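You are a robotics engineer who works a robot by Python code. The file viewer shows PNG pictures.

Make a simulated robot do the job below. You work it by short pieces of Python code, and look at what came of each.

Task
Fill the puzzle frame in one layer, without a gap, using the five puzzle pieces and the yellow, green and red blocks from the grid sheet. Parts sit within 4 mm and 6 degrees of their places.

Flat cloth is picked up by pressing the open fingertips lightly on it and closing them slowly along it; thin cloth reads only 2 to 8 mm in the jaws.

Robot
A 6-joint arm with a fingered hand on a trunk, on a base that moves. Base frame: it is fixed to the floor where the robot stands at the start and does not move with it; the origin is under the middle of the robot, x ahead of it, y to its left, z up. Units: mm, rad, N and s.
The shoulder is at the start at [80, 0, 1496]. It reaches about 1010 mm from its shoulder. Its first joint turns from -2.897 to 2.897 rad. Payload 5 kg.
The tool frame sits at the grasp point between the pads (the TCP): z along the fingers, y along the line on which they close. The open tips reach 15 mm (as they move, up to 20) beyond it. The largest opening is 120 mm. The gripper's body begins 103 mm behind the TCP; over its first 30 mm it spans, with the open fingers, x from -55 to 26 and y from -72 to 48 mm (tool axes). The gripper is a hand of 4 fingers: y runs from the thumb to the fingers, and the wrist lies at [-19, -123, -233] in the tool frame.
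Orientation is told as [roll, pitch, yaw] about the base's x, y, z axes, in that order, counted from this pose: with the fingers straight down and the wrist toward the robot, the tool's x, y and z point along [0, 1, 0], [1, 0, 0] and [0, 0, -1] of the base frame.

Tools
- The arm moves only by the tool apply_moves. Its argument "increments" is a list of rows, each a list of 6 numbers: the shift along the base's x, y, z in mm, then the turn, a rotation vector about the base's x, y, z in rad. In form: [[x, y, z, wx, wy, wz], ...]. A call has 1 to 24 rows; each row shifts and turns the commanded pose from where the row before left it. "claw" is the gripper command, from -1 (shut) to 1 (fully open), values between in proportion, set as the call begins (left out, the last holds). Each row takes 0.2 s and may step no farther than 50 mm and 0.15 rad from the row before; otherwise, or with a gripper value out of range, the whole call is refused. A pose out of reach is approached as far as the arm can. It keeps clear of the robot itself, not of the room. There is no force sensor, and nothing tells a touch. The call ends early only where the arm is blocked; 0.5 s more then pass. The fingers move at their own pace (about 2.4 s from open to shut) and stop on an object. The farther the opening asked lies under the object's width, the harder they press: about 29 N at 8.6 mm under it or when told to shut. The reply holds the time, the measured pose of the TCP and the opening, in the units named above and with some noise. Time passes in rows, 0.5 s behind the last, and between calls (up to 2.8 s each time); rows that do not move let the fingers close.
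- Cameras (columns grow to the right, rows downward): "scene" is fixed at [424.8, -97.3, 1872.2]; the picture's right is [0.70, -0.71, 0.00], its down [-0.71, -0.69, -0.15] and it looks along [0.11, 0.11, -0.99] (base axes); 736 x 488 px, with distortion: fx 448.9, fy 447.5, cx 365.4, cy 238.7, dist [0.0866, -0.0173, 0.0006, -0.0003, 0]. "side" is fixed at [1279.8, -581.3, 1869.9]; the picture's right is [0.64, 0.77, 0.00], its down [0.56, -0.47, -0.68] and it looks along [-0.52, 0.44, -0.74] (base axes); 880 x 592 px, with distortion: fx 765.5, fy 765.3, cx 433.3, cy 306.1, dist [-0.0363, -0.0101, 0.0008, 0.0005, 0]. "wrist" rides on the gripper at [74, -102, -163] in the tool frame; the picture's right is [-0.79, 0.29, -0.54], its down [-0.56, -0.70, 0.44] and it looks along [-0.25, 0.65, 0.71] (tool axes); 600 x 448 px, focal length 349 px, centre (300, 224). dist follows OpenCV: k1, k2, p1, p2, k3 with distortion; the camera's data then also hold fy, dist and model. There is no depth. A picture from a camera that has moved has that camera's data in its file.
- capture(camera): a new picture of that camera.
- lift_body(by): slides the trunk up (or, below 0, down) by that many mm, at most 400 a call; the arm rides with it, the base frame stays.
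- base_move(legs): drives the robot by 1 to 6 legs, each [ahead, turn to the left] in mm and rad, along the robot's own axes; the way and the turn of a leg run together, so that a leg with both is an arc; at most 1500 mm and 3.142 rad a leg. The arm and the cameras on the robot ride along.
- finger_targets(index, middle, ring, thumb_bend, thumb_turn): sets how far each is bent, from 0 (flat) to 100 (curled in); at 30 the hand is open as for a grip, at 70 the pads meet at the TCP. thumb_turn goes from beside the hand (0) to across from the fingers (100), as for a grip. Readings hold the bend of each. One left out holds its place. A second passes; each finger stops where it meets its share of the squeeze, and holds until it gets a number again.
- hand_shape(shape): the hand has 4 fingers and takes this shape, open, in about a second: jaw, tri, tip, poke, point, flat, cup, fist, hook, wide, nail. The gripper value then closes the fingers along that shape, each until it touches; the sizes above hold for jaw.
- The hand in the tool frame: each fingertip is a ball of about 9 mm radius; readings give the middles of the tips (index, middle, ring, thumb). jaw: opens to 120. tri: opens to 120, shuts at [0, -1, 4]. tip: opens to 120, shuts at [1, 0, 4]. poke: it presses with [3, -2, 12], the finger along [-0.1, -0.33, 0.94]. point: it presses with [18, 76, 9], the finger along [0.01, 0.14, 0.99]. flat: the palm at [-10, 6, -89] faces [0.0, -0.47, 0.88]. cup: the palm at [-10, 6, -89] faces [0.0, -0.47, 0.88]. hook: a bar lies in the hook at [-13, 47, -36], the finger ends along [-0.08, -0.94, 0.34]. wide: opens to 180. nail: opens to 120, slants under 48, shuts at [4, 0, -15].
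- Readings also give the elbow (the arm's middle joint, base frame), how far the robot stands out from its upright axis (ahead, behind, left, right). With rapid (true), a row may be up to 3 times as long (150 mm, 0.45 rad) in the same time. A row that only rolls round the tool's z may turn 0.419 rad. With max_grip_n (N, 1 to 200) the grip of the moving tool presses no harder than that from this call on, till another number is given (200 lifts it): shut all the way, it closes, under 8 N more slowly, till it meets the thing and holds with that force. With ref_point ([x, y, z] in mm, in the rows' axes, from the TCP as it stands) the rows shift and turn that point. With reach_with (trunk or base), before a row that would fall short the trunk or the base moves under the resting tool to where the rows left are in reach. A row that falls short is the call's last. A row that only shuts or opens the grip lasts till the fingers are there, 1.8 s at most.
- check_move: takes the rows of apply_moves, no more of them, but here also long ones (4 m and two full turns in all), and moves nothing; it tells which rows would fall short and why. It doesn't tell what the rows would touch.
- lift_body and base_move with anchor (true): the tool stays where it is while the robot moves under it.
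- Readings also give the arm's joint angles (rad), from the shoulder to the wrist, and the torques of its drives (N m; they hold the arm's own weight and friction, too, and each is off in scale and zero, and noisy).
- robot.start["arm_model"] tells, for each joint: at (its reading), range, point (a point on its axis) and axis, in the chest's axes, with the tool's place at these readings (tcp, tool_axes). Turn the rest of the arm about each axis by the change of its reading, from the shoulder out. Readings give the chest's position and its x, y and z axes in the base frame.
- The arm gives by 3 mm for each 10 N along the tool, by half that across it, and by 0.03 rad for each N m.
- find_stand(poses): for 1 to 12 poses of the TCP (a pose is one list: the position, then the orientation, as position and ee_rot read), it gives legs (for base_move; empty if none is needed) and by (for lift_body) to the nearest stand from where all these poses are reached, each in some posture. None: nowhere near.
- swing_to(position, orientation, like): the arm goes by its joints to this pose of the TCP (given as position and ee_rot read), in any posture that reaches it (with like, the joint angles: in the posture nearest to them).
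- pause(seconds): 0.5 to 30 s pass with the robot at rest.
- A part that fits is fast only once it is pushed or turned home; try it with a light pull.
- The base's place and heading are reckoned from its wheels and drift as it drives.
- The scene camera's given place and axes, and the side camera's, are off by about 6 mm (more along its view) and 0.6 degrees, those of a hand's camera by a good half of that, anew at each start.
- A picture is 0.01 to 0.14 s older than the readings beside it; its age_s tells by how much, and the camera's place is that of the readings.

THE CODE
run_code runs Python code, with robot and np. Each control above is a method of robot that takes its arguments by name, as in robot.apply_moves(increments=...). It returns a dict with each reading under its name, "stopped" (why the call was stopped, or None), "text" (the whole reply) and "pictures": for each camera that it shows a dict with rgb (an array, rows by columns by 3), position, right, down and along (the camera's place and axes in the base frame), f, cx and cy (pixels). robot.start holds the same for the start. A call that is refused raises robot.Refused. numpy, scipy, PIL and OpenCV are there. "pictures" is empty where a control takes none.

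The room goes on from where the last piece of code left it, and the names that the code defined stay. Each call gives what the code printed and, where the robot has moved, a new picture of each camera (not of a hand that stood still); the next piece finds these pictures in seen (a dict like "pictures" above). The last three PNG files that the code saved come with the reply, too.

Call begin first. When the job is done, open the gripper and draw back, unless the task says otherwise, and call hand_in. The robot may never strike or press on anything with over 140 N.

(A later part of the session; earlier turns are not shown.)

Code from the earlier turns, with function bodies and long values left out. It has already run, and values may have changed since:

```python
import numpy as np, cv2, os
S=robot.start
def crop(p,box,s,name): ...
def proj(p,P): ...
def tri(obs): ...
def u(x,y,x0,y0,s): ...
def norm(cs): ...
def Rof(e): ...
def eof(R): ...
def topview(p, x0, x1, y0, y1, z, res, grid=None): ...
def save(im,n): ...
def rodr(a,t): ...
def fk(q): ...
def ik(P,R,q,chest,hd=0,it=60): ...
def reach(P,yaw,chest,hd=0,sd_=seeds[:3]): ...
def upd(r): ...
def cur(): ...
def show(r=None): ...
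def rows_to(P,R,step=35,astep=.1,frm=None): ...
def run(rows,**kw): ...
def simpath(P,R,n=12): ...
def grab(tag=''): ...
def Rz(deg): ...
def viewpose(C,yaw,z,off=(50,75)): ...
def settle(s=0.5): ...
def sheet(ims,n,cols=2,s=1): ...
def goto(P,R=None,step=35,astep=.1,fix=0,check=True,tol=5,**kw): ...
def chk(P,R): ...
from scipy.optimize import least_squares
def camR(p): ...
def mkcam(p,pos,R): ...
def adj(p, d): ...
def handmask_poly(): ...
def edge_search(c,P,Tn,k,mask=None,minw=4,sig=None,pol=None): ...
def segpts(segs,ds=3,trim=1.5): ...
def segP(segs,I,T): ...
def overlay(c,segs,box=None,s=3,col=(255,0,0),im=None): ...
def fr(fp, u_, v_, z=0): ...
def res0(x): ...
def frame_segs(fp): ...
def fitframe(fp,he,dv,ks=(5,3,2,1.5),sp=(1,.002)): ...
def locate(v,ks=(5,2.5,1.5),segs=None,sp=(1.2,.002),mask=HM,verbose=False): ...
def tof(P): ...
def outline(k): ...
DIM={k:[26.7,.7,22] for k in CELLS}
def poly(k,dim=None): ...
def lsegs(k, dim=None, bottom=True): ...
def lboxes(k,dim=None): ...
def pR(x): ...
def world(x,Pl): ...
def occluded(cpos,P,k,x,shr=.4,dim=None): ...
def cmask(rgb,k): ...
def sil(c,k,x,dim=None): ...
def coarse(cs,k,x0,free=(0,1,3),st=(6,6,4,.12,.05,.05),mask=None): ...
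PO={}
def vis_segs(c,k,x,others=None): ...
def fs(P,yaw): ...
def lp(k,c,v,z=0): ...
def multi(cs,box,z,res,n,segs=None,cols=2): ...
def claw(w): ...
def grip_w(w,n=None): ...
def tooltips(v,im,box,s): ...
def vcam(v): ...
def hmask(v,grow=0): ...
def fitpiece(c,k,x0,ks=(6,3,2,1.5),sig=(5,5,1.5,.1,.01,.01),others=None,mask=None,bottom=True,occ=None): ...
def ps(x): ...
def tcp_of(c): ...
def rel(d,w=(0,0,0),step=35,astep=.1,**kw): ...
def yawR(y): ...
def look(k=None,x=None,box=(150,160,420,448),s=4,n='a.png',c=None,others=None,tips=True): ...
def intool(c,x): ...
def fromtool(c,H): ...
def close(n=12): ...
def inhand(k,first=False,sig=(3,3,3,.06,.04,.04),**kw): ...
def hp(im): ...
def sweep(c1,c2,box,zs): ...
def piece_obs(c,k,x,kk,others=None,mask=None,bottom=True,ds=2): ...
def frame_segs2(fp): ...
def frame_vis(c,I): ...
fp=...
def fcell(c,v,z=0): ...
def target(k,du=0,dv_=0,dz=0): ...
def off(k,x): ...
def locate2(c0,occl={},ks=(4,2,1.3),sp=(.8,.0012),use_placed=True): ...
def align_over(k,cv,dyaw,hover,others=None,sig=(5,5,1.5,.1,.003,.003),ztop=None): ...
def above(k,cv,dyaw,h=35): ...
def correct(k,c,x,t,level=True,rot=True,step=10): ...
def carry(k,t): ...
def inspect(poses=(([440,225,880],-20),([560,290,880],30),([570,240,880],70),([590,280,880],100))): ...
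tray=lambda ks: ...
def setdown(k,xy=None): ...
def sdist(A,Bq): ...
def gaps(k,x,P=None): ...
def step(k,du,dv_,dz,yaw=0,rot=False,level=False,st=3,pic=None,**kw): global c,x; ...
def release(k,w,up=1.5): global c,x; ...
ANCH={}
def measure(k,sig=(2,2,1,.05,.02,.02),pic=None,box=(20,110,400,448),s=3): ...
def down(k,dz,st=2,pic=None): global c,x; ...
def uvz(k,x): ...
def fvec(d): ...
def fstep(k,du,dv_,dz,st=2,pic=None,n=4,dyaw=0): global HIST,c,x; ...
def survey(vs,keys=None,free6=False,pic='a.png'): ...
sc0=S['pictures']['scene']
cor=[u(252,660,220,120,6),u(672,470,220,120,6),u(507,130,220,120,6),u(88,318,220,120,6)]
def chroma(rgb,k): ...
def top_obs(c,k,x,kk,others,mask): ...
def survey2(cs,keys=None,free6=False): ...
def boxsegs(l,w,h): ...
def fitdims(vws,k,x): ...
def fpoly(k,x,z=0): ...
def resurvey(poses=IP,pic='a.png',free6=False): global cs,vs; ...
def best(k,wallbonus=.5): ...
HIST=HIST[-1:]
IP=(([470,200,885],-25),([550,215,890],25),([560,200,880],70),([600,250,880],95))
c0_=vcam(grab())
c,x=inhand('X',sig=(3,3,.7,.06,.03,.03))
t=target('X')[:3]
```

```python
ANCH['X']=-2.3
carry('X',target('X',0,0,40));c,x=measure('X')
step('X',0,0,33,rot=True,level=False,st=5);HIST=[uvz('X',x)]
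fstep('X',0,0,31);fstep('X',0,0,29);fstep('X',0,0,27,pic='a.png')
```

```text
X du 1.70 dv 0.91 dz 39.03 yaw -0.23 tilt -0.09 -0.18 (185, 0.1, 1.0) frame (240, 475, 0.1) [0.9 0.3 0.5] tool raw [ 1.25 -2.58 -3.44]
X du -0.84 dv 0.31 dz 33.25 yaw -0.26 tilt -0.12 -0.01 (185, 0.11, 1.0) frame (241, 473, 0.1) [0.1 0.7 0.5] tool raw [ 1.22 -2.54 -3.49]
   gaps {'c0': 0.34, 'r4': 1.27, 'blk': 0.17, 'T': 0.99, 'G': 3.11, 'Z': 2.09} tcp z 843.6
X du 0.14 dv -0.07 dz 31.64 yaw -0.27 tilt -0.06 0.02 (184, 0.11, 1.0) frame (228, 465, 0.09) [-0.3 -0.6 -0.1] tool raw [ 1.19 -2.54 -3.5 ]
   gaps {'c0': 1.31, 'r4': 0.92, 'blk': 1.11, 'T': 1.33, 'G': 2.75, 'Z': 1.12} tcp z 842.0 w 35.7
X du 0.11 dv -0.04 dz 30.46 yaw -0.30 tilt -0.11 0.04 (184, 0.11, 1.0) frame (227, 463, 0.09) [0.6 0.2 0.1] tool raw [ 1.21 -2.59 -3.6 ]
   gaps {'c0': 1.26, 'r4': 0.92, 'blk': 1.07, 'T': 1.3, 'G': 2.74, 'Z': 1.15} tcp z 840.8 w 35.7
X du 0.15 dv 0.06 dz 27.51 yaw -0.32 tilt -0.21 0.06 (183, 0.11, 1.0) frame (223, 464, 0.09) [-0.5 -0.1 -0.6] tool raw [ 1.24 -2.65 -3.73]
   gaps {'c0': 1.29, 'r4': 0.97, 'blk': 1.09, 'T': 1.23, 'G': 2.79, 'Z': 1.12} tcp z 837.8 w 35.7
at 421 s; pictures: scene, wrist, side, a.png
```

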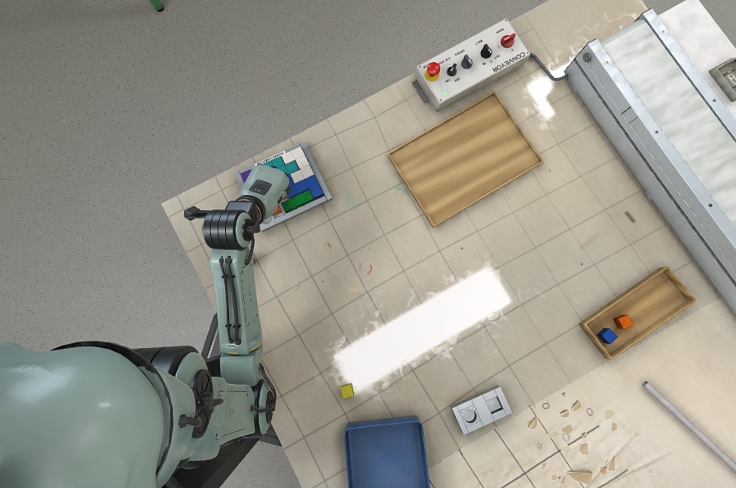

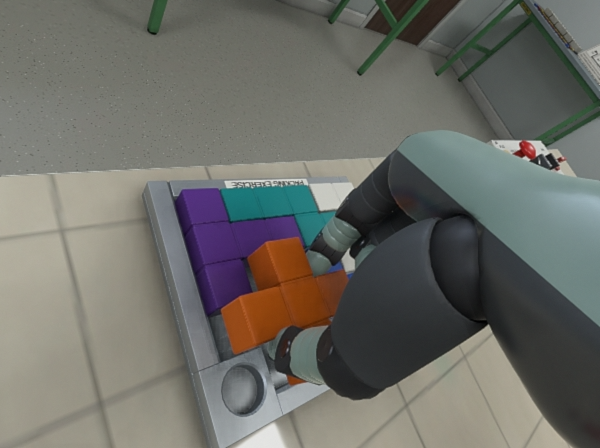

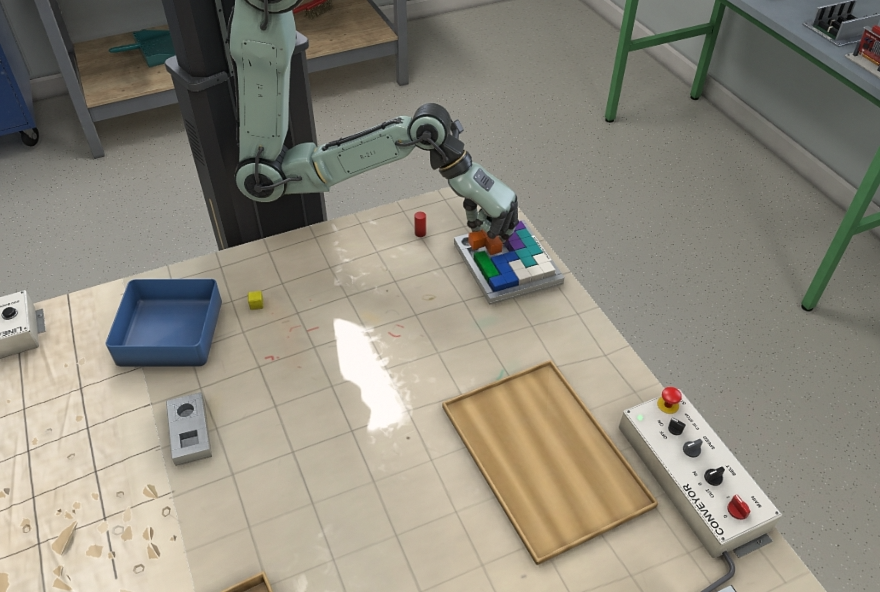

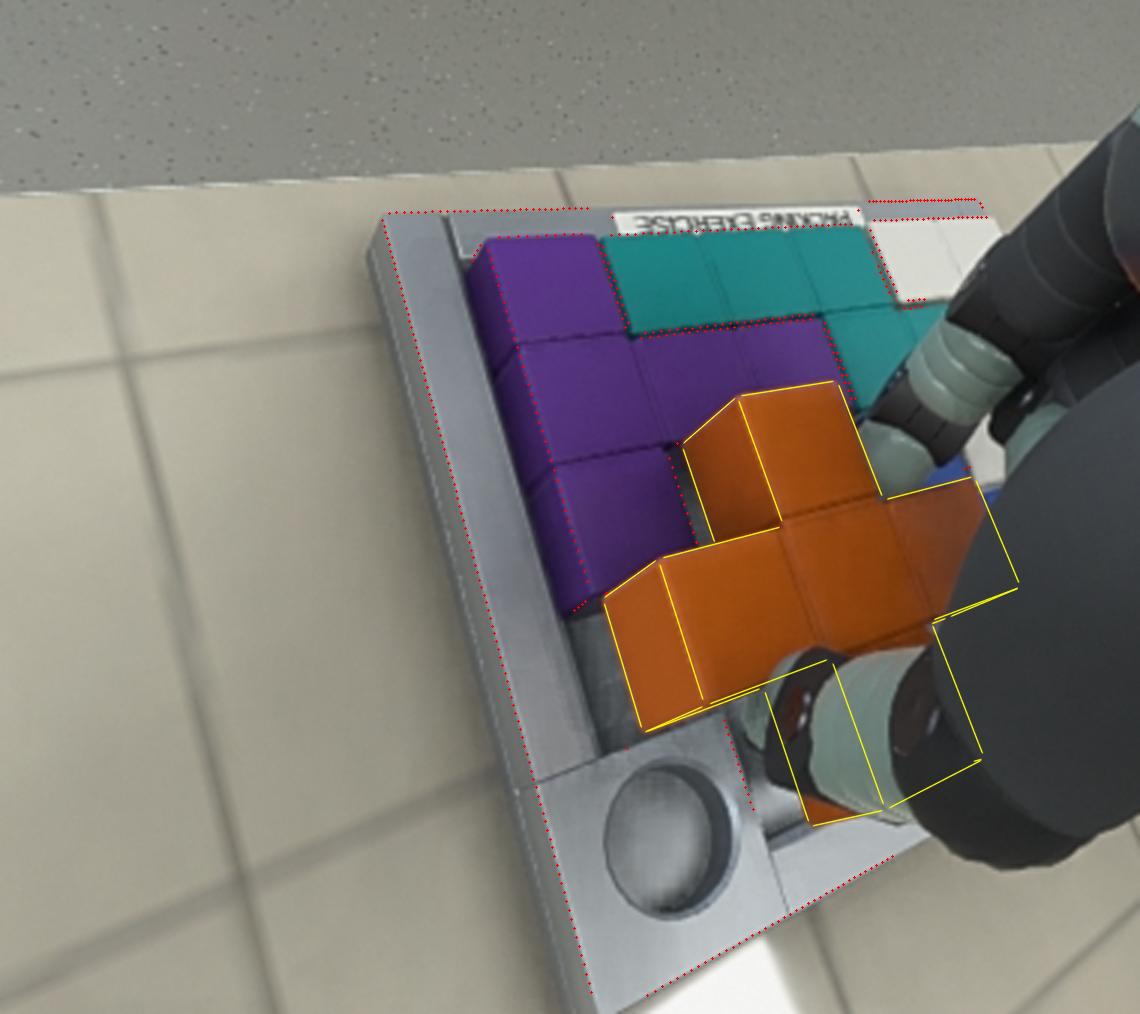

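```python
fstep('X',0,-.2,21.5)
if uvz('X',x)[2]<23:
    fstep('X',.3,0,16.5,st=3);fstep('X',.3,0.1,13,pic='a.png')
```

```text
X du 0.18 dv 0.28 dz 21.73 yaw -0.29 tilt -0.24 0.23 (168, 0.14, 0.99) frame (215, 448, 0.11) [ 0.1 -0.6  0.5] tool raw [ 1.25 -2.64 -3.73]
   gaps {'c0': 1.25, 'r4': 1.19, 'blk': 1.06, 'T': 1.04, 'G': 3.01, 'Z': 1.17} tcp z 832.0 w 35.7
X du 0.84 dv 0.25 dz 16.62 yaw -0.25 tilt -0.13 0.18 (165, 0.13, 1.0) frame (210, 447, 0.1) [-0.1 -0.2  1. ] tool raw [ 1.17 -2.46 -3.42]
   gaps {'c0': 1.94, 'r4': 1.21, 'blk': 1.4, 'T': 1.05, 'G': 3.06, 'Z': 0.49} tcp z 827.0 w 35.7
X du 0.37 dv -0.66 dz 13.01 yaw -0.26 tilt -0.14 0.09 (163, 0.1, 0.99) frame (207, 443, 0.1) [-0.7 -0.2  0.5] tool raw [ 1.26 -2.6  -3.59]
   gaps {'c0': 1.51, 'r4': 0.3, 'blk': 0.48, 'T': 1.96, 'G': 2.14, 'Z': 0.93} tcp z 823.4 w 35.7
at 424 s; pictures: scene, wrist, side, a.png
```

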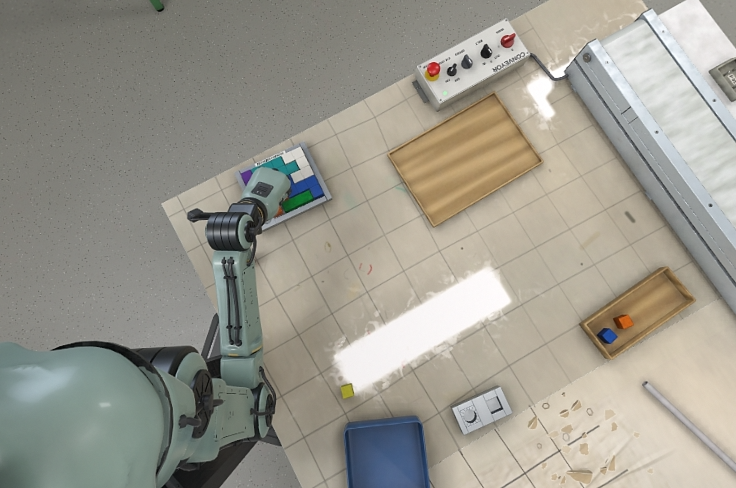

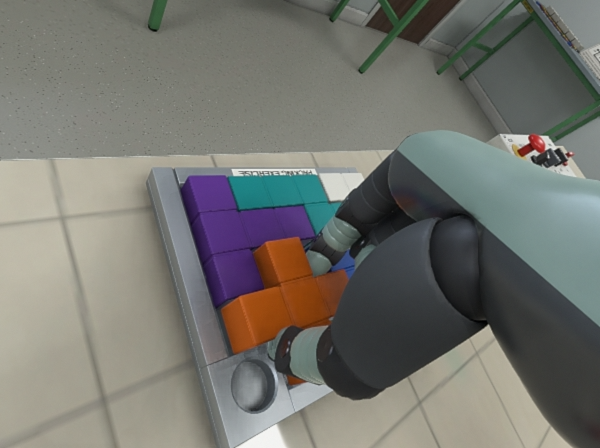

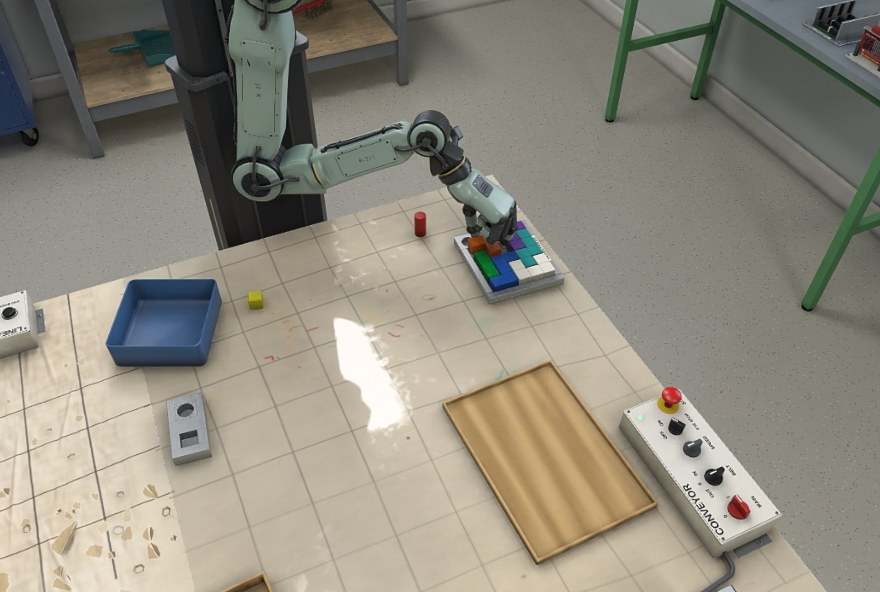

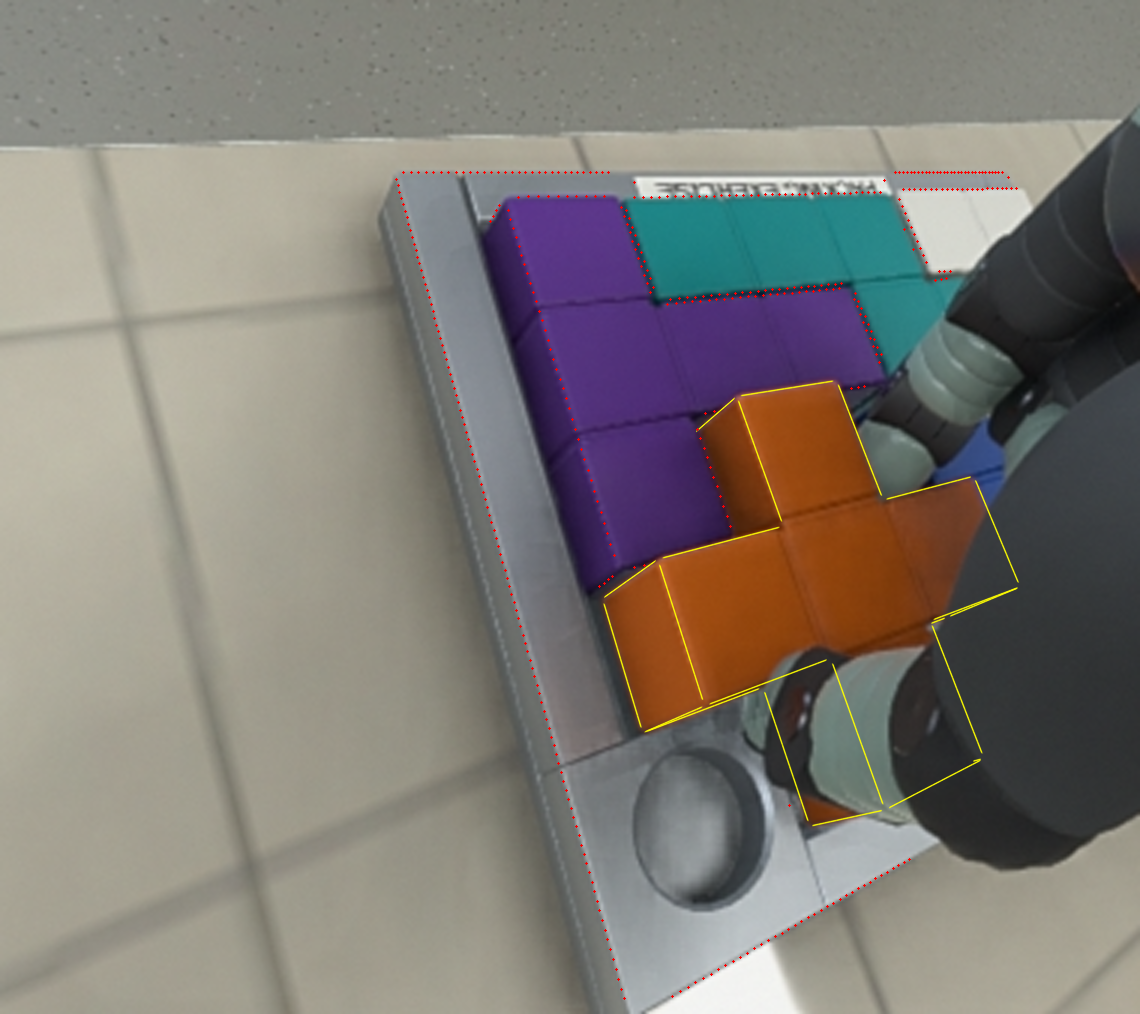

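```python
fstep('X',.7,.6,12.5);fstep('X',.6,.6,8.5)
if uvz('X',x)[2]<9.8: fstep('X',0,-.2,5.8,pic='a.png')
```

```text
X du -0.10 dv 0.69 dz 11.86 yaw -0.25 tilt -0.18 0.01 (159, 0.11, 1.0) frame (204, 429, 0.09) [-0.3  0.1 -0.1] tool raw [ 1.23 -2.56 -3.53]
   gaps {'c0': 1.07, 'r4': 1.63, 'blk': 0.91, 'T': 0.63, 'G': 3.47, 'Z': 1.35} tcp z 822.2 w 35.7
X du 0.03 dv -0.09 dz 7.89 yaw -0.26 tilt -0.01 -0.01 (118, 0.08, 1.0) frame (202, 430, 0.09) [ 1.  -0.2  0.1] tool raw [ 1.32 -2.7  -3.56]
   gaps {'c0': 1.21, 'r4': 0.92, 'blk': 1.04, 'T': 1.33, 'G': 2.76, 'Z': 1.22} tcp z 818.2 w 35.7
X du 0.56 dv -0.48 dz 6.11 yaw -0.21 tilt -0.44 0.85 (117, 0.12, 1.0) frame (204, 442, 0.11) [ 0.1 -0.3  1.1] tool raw [ 0.94 -1.89 -3.56]
   gaps {'c0': 1.38, 'r4': 0.35, 'blk': 0.52, 'T': 1.94, 'G': 2.21, 'Z': 1.09} tcp z 816.5 w 35.3
at 428 s; pictures: scene, wrist, side, a.png
```

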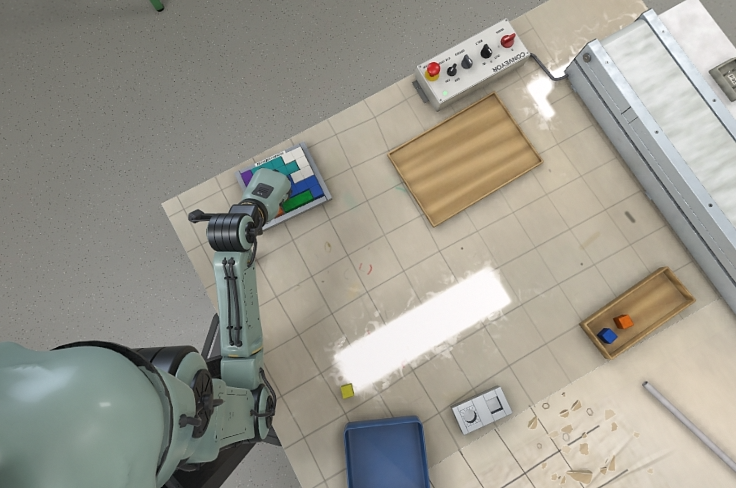

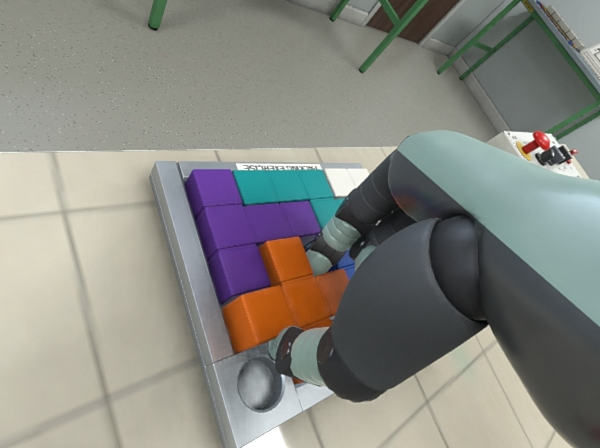

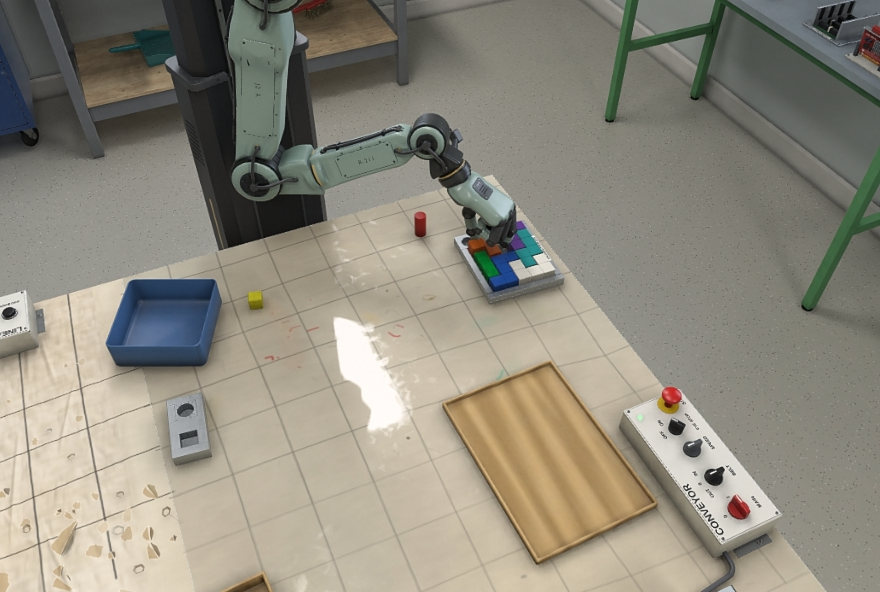

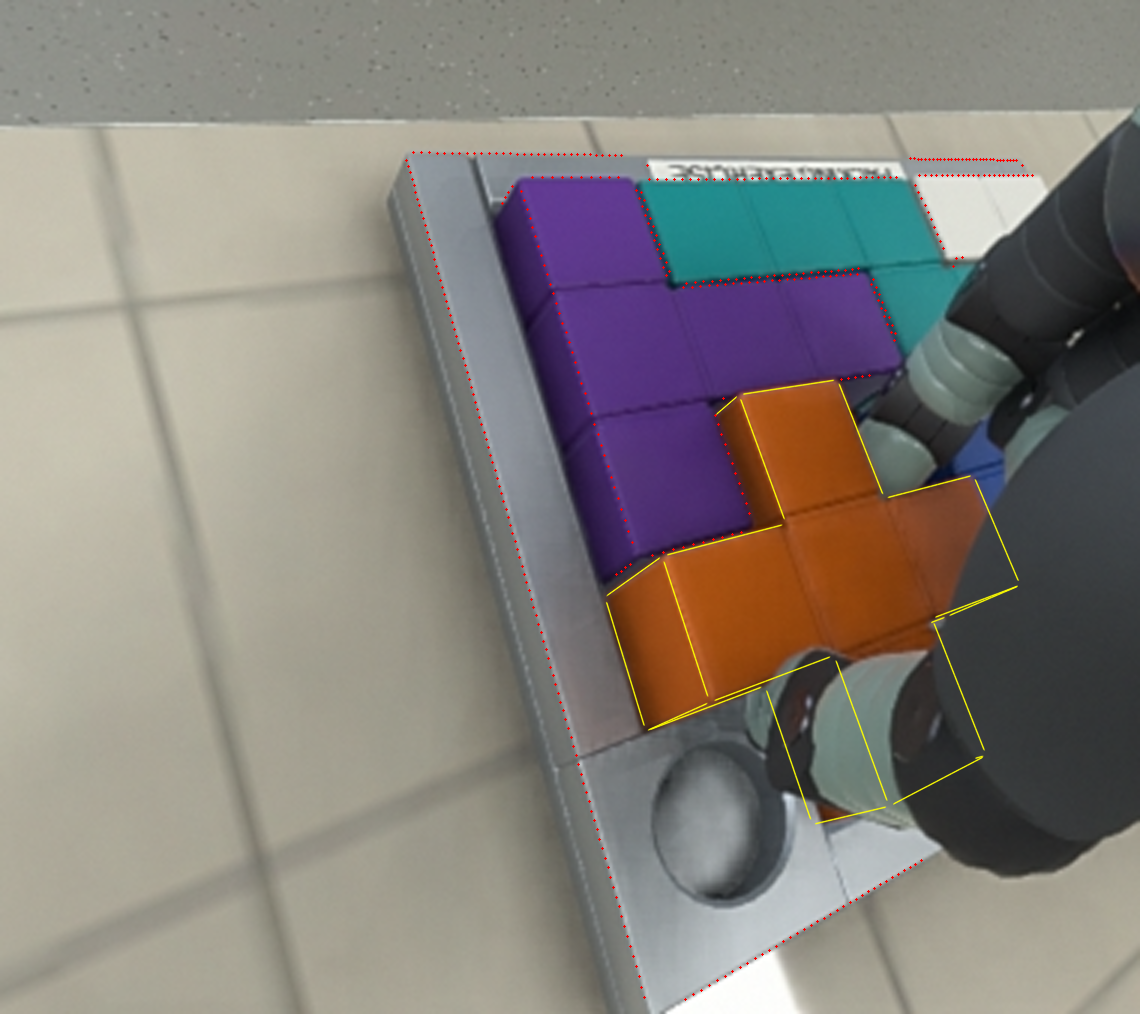

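```python
del ANCH['X']
release('X',49,up=0);grip_w(36,12)
goto([520,230,885],10);upd(robot.lift_body(by=90,anchor=True))
resurvey(IP,free6=True)
```

```text
X du -0.32 dv -0.54 dz 0.29 yaw -0.01 tilt -0.26 -0.39 (125, 0.08, 1.0) frame (198, 452, 0.1) [ 0.3 -0.1  0.9] tool raw [ 1.07 -1.47  3.01]
cam corr [[0.4, -0.5, 0.9], [0.0, -0.1, -0.1], [-0.4, -0.2, 0.2], [-0.2, 0.7, -0.0]]
T du -0.50 dv -0.20 dz -0.93 yaw -0.00 tilt 0.52 -0.03 bias -0.11 med 0.26 n 666
N du -0.77 dv -0.34 dz -0.27 yaw 0.15 tilt -1.31 0.09 bias -0.20 med 0.18 n 712
U du 0.18 dv 0.32 dz -0.08 yaw -0.22 tilt -0.15 0.56 bias -0.25 med 0.11 n 706
G du 1.37 dv -1.04 dz -2.01 yaw -0.03 tilt 2.28 0.58 bias -0.83 med 0.20 n 464
Z du -0.05 dv 0.11 dz -0.34 yaw 0.55 tilt 0.00 0.27 bias -0.45 med 0.15 n 684
X du -0.21 dv -0.70 dz -0.19 yaw -0.11 tilt 0.39 -0.45 bias -0.44 med 0.16 n 636

T du -0.40 dv -0.47 dz -0.10 yaw 0.17 tilt 0.00 0.00 bias 0.03 med 0.41 n 665
N du -0.79 dv -0.43 dz -0.10 yaw 0.28 tilt 0.00 0.00 bias -0.05 med 0.25 n 712
U du 0.16 dv 0.33 dz -0.10 yaw -0.25 tilt 0.00 0.00 bias -0.19 med 0.12 n 705
G du 1.22 dv -1.22 dz -0.10 yaw -0.10 tilt 0.00 0.00 bias -0.54 med 0.52 n 464
Z du -0.11 dv 0.06 dz -0.10 yaw 0.48 tilt 0.00 0.00 bias -0.41 med 0.17 n 684
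X du -0.19 dv -0.70 dz -0.10 yaw -0.07 tilt 0.00 0.00 bias -0.45 med 0.15 n 636
T {'c0': 0.71, 'r0': 1.56, 'N': 1.11, 'Z': 2.03, 'X': 1.6}
N {'r0': 1.39, 'T': 1.11, 'U': 0.74, 'Z': 1.25}
U {'c5': 0.89, 'r0': 0.62, 'N': 0.74, 'Z': 1.35}
G {'r4': -0.02, 'Z': 1.78, 'X': 2.13}
Z {'c5': 1.0, 'r4': 1.25, 'T': 2.03, 'N': 1.25, 'U': 1.35, 'G': 1.78, 'X': 1.47}
X {'c0': 1.02, 'r4': 0.35, 'blk': 0.45, 'T': 1.6, 'G': 2.13, 'Z': 1.47}
at 447 s; pictures: scene, wrist, side, a.png
```

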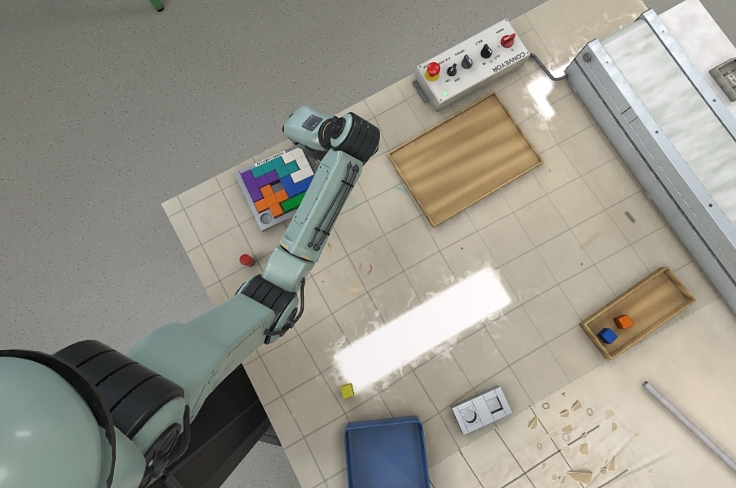

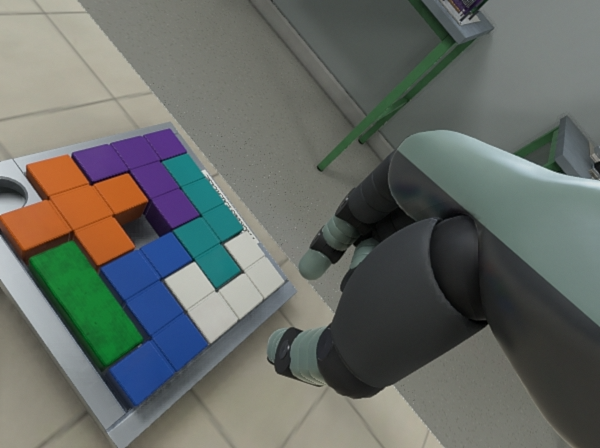

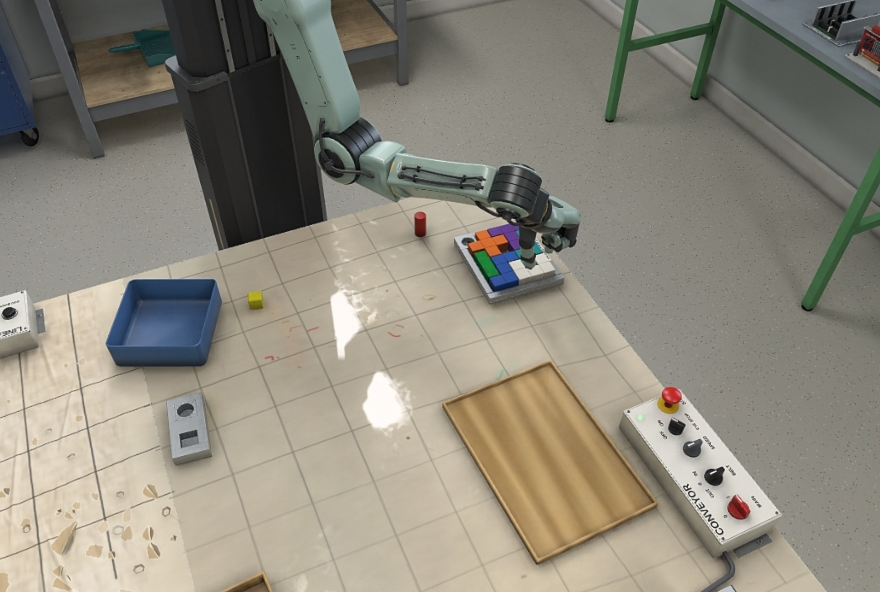

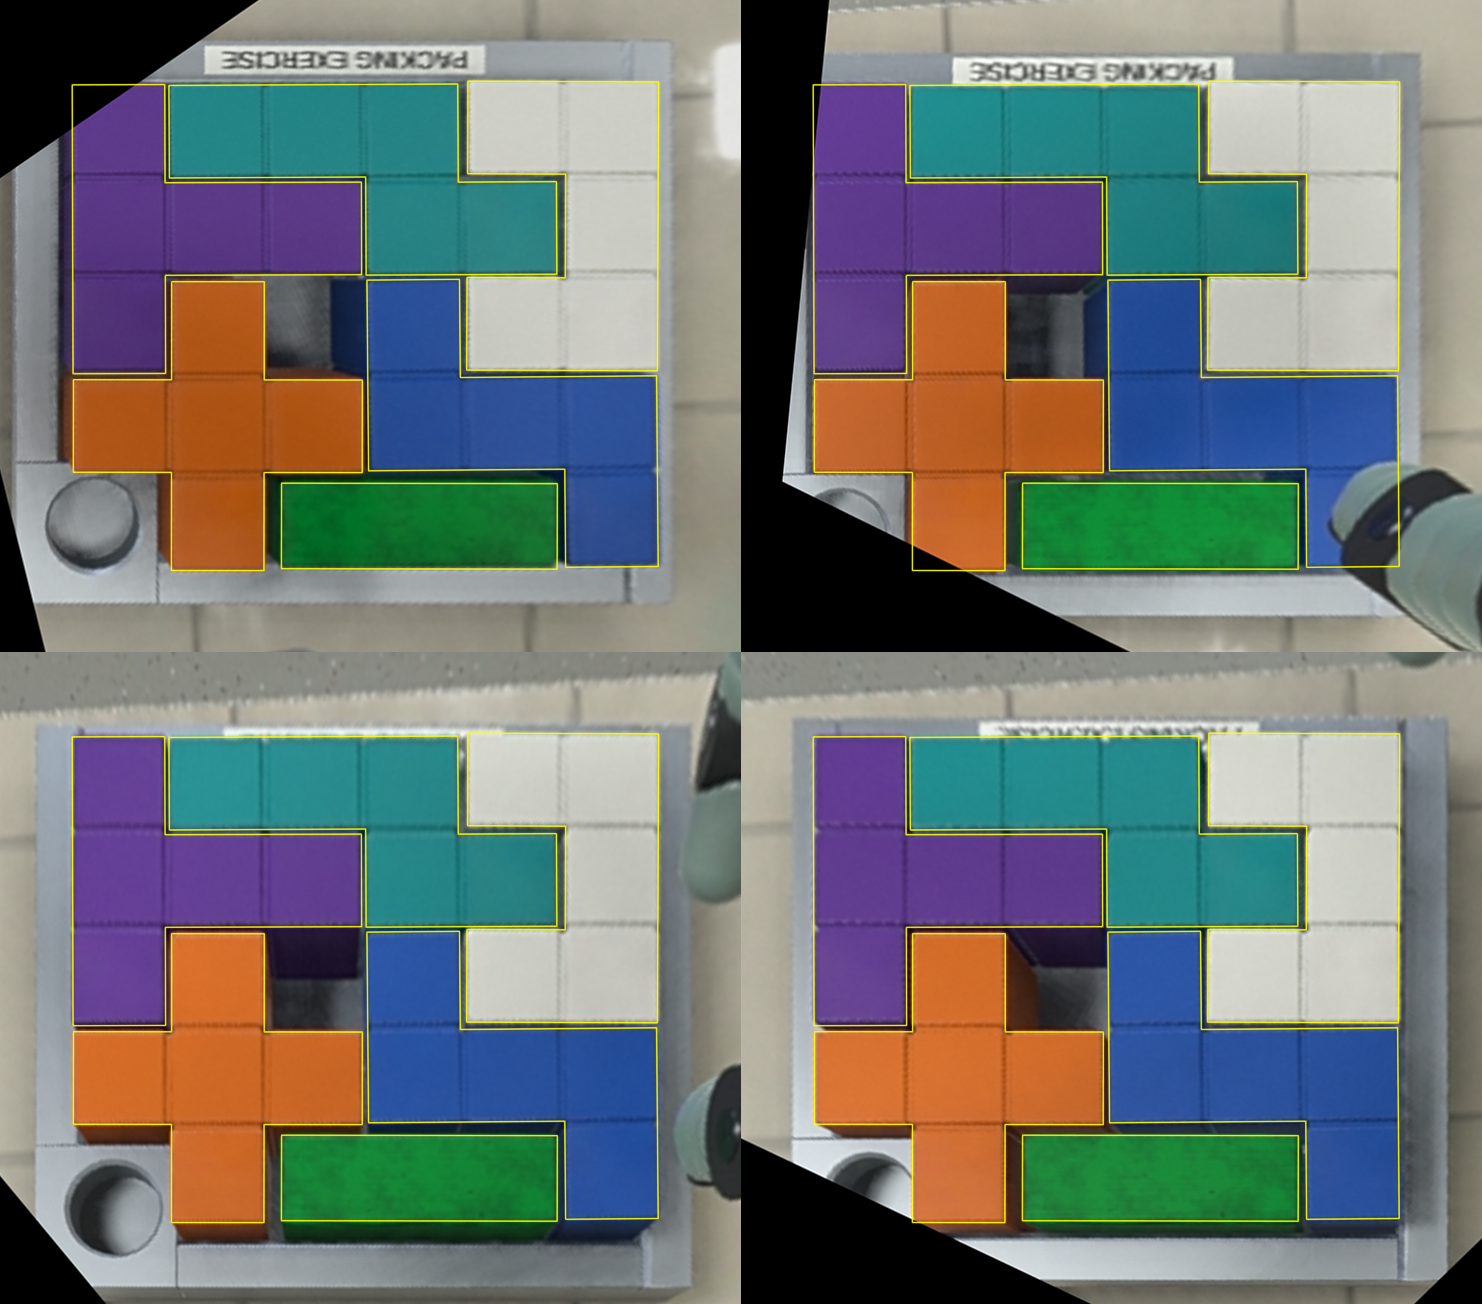

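```python
sd0=S['pictures']['side']
def calib(p,P3,uv):
    f=lambda y:np.r_[(proj(adj(p,y),P3)-uv).ravel(),.5*y/np.array([8,8,12,.012,.012,.012])]
    o=least_squares(f,np.zeros(6));print(o.x,np.abs(o.fun[:-6]).max());return adj(p,o.x)
Pk=[fr(fp,*a) for a in [(0,0),(fp[4],0),(fp[4],fp[5]),(0,fp[5])]]+[[864.5,-55.8,808.8],[389,-80.3,804]]
scC=calib(sc0,np.array(Pk),np.array(cor+[u(585,560,380,80,6),u(252,198,315,295,8)]))
sdC=calib(sd0,np.array(Pk),np.array([u(326,288,400,190,6),u(541,652,400,190,6),u(985,525,400,190,6),u(742,181,400,190,6),u(450,533,430,350,5),u(848,247,230,270,8)]))
print('Y',tri([(scC,u(258,772,315,295,8)),(sdC,u(198,207,230,270,8))]))
print('R',tri([(scC,u(150,838,220,120,6)),(sdC,u(122,152,400,190,6))]))
print('bin',tri([(scC,np.array([347,422])),(sdC,np.array([217,280]))]),tri([(scC,np.array([419,417])),(sdC,np.array([207,346]))]))
crop(sd0,(95,265,280,375),6,'a.png');crop(sc0,(320,370,450,488),7,'b.png')
goto([620,100,890],20);goto([580,-150,890],0);show()
for P,y in [([420,-220,890],-10),([400,-230,890],-33),([275,-193,880],-33)]: print(P,y,simpath(P,yawR(y)),chk(P,y))
```

```text
[ 1.257 -3.934  1.252  0.008  0.005 -0.009] 0.5904564178249814
[-4.564  2.465 -2.654  0.008  0.001  0.001] 0.31963579803829134
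Y (array([ 279.034, -194.103,  807.709]), [array([-0. , -0.1]), array([-0.1,  0. ])])
R (array([321.962, 183.887, 830.581]), [array([-0.1, -0.2]), array([-0.2,  0.1])])
bin (array([ 238.938, -238.75 ,  847.962]), [array([0.5, 2. ]), array([2.2, 0. ])]) (array([ 357.956, -336.602,  837.809]), [array([-0.5, -1.8]), array([-2.1, -0.1])])
t 452.2 P [579.8, -151.6, 890.2] rot [-0.4   0.23  0.11] w 34.7 q [0.572, -0.147, 0.0, 2.075, 0.335, -1.379, -0.552] elb [179.3, 11.4, 1041.1] chest [117.1, -1.4, 1448.7]
[420, -220, 890] -10 (np.True_, np.float64(0.34), 1041, np.float64(0.06), array([ 1.141, -0.334,  0.   ,  2.229,  0.52 , -1.502, -0.9  ])) None
[400, -230, 890] -33 (np.True_, np.float64(0.27), 1041, np.float64(0.06), array([ 1.104, -0.439,  0.   ,  2.297,  0.321, -1.295, -0.528])) row 4, 5, 6 (row 4: the arm would meet the robot's body; short by 27.0 mm and 0.087 rad; another posture of the arm reaches the last pose; with reach_with the robot looks for a place from which the rows are in reach)
[275, -193, 880] -33 (np.True_, np.float64(0.21), 1042, np.float64(0.16), array([ 1.818, -0.595,  0.   ,  2.347,  0.607, -1.524, -1.202])) row 3, 4, 5, 6, 7, 8, 9 (row 3: the arm would meet the robot's body; short by 31.0 mm and 0.052 rad; another posture of the arm reaches the last pose; with reach_with the robot looks for a place from which the rows are in reach)
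at 452 s; pictures: scene, wrist, side, a.png, b.png
```

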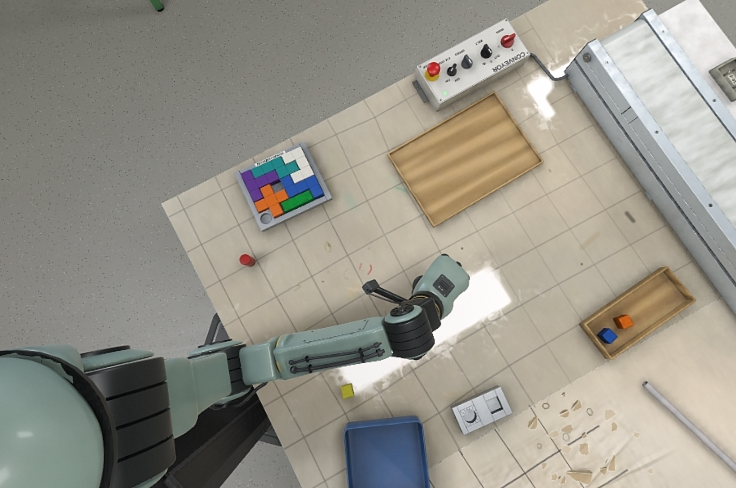

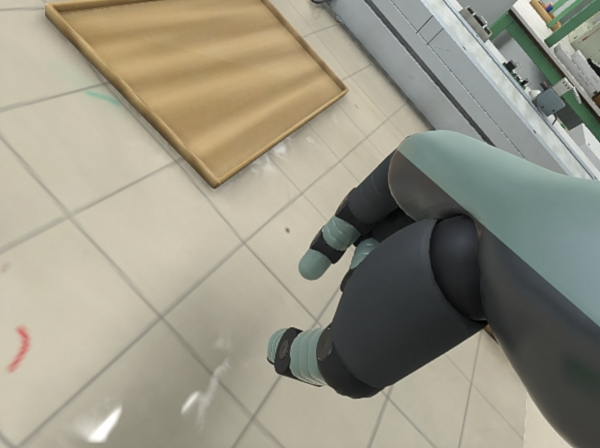

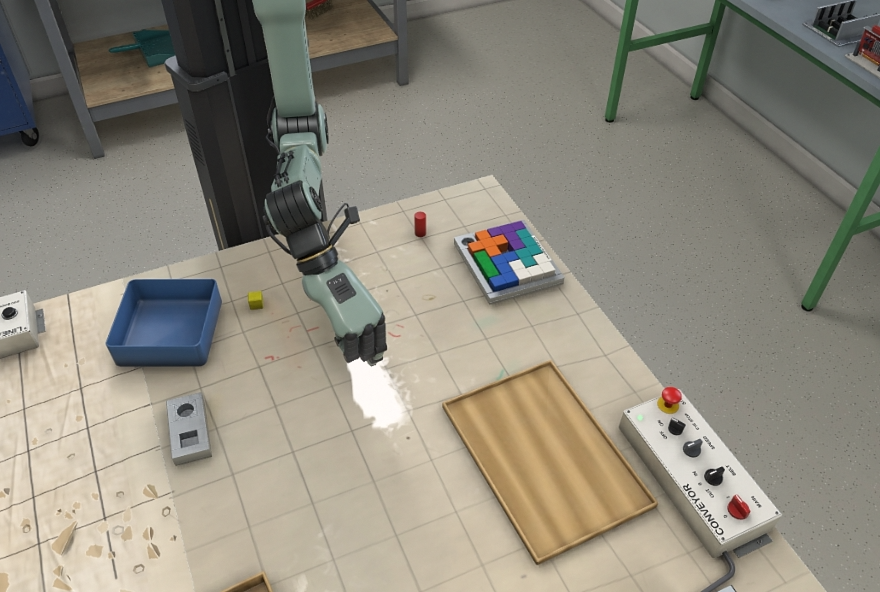

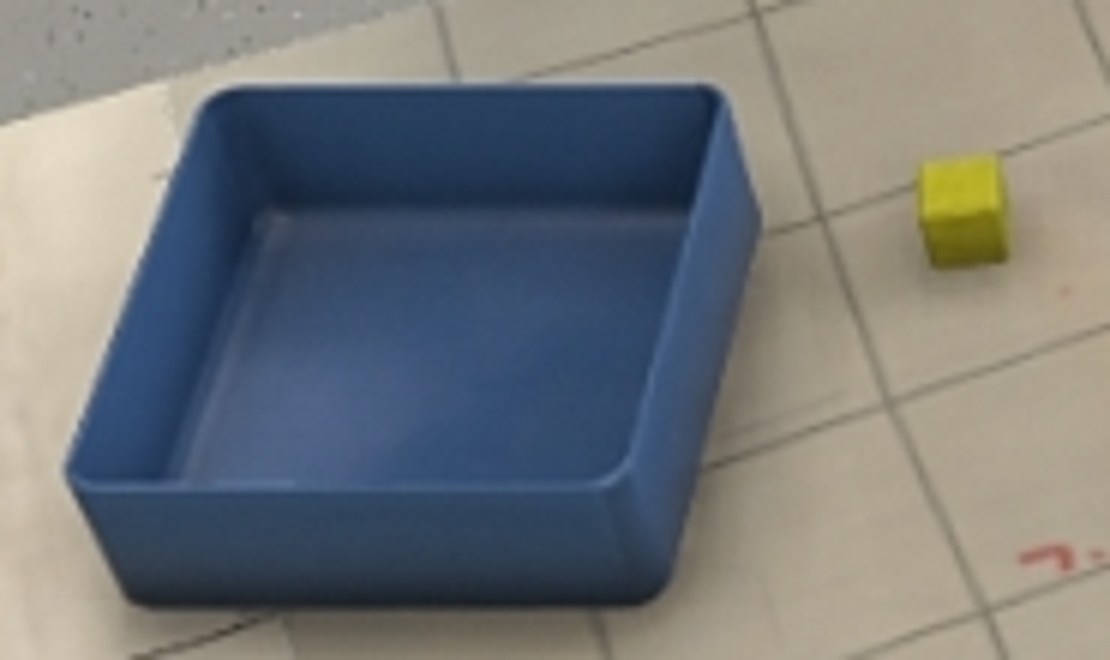

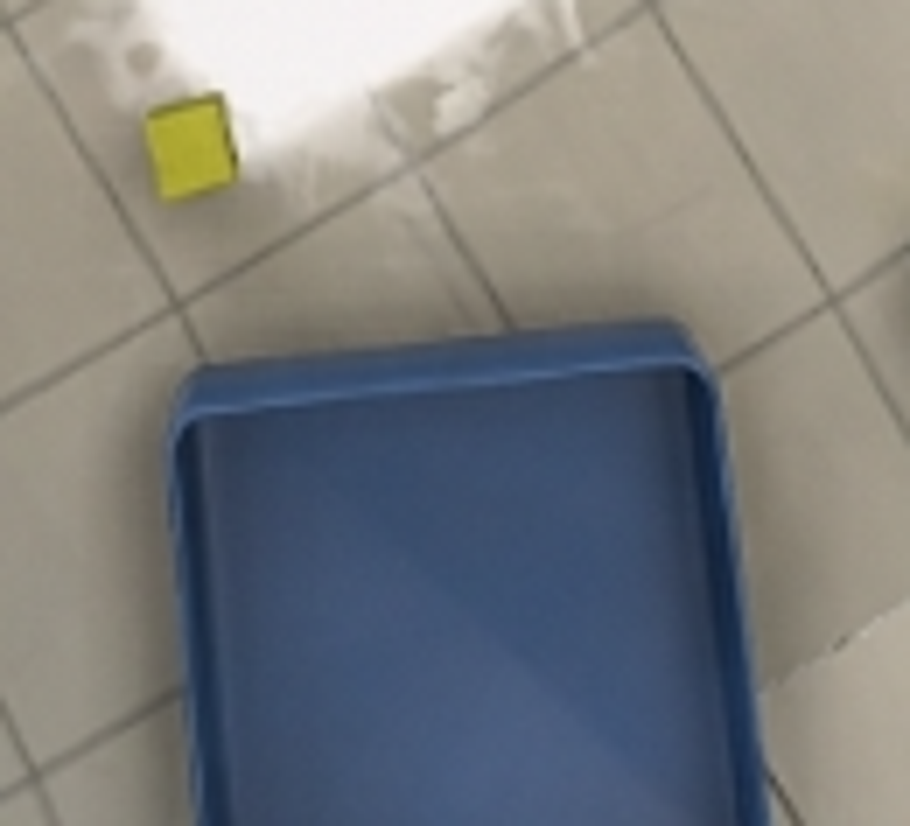

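```python
b1=tri([(scC,u(182,418,320,370,7)),(sdC,u(718,88,95,265,6))]);b2=tri([(scC,u(705,368,320,370,7)),(sdC,u(622,480,95,265,6))]);print(b1,b2)
def chkway(way):
    frm=cur();rows=[]
    for P,y in way:
        rr=rows_to(P,yawR(y),step=1e3,astep=10,frm=frm)[0];rows+=[list(np.array(rr)/3)]*3;frm=(np.array(P,float),yawR(y))
    return robot.check_move(increments=rows).get('would fall short')
Yc=[279,-194]
for way in ([([420,-220,890],0),([300,-230,890],0),([279,-194,885],-33),([279,-194,805],-33)],
            [([420,-220,890],10),([290,-220,890],10),([260,-220,885],-33),([279,-194,885],-33),([279,-194,805],-33)],
            [([420,-220,890],10),([279,-194,890],10),([279,-194,885],-20),([279,-194,885],-33),([279,-194,805],-33)]):
    print(chkway(way))
```

```text
(array([ 228.138, -243.834,  845.089]), [array([0. , 0.1]), array([0.1, 0. ])]) (array([ 351.613, -346.385,  843.321]), [array([-0.2, -0.6]), array([-0.7, -0. ])])
None
None
None
at 452 s; pictures: scene, wrist, side
```

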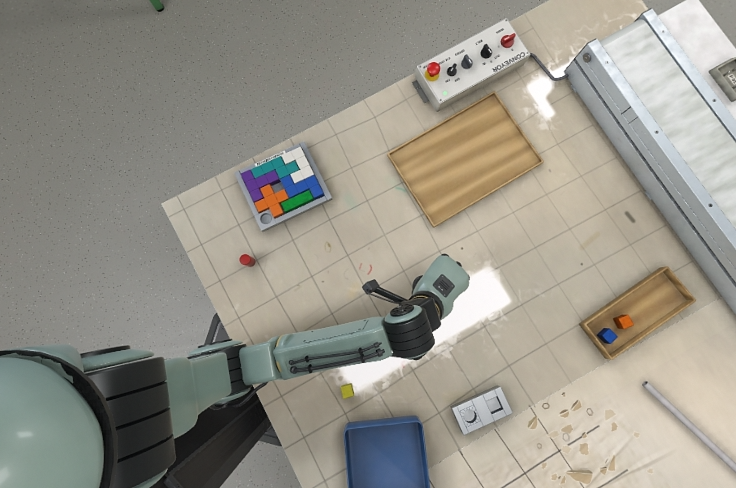

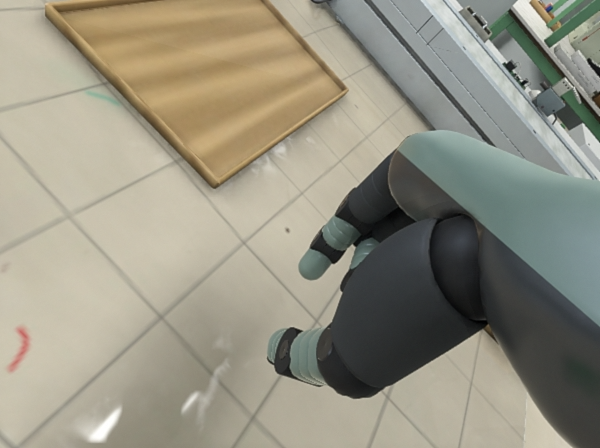

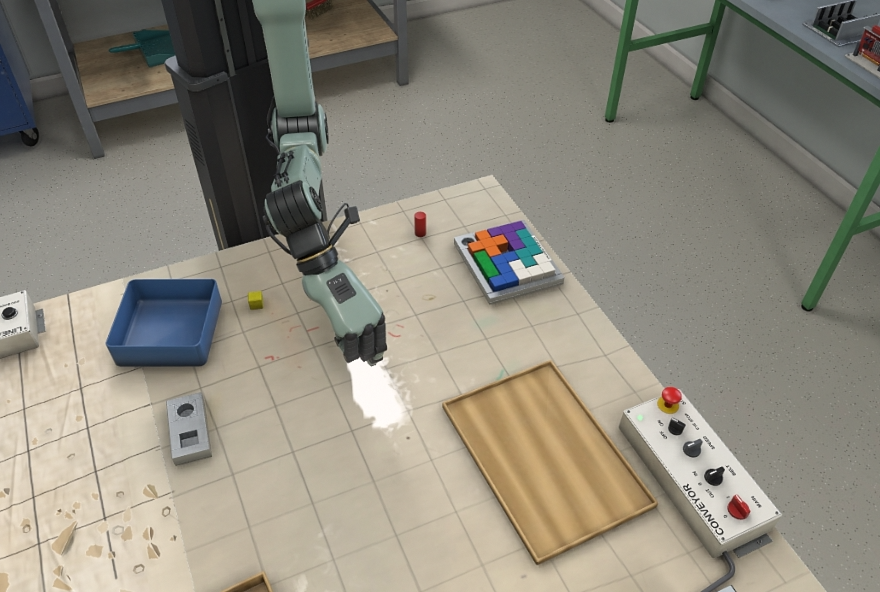

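```python
goto([420,-220,890],5);goto([300,-235,890],10);settle();yv=[grab('Y')]
goto([250,-225,885],-20);settle();yv.append(grab('Y'))
goto([279,-194,875],-33);goto([279,-194,845],-33);settle();yv.append(grab('Y'));show()
DIM['Y']=[26.5,1.2,24.4];PO['Y']=np.r_[279,-194,804.4,np.radians(-33),0,0]
d,x,cs_=fitdims(yv,'Y',PO['Y']);PO['Y']=np.r_[x,0,0];print(DIM['Y'])
ims=[]
for c_ in cs_:
    q=proj(c_,x[:3])[0].astype(int);b=(q[0]-50,min(q[1]-45,348),q[0]+50,min(q[1]-45,348)+100);ims.append(overlay(c_,vis_segs(c_,'Y',x),b,5,(255,0,255)))
sheet(ims,'a.png',3)
```

```text
t 459.6 P [278.8, -196.3, 845.4] rot [ -0.06   0.   -33.06] w 34.4 q [1.784, -0.592, 0.0, 2.243, 0.604, -1.419, -1.23] elb [236.9, 188.1, 1089.5] chest [117.4, -0.5, 1450.1]
[24.439 24.355 25.294] (279.23 -193.97 804.40 | -30.42 | tilt 0.00 0.00) 0.11481669125156427 [[0.7, 0.1, -0.0], [-0.3, 0.0, 0.0], [-0.1, -0.0, -0.0]]
[26.5, np.float64(1.0515699441869089), np.float64(25.293572173677106)]
at 460 s; pictures: scene, wrist, side, a.png
```

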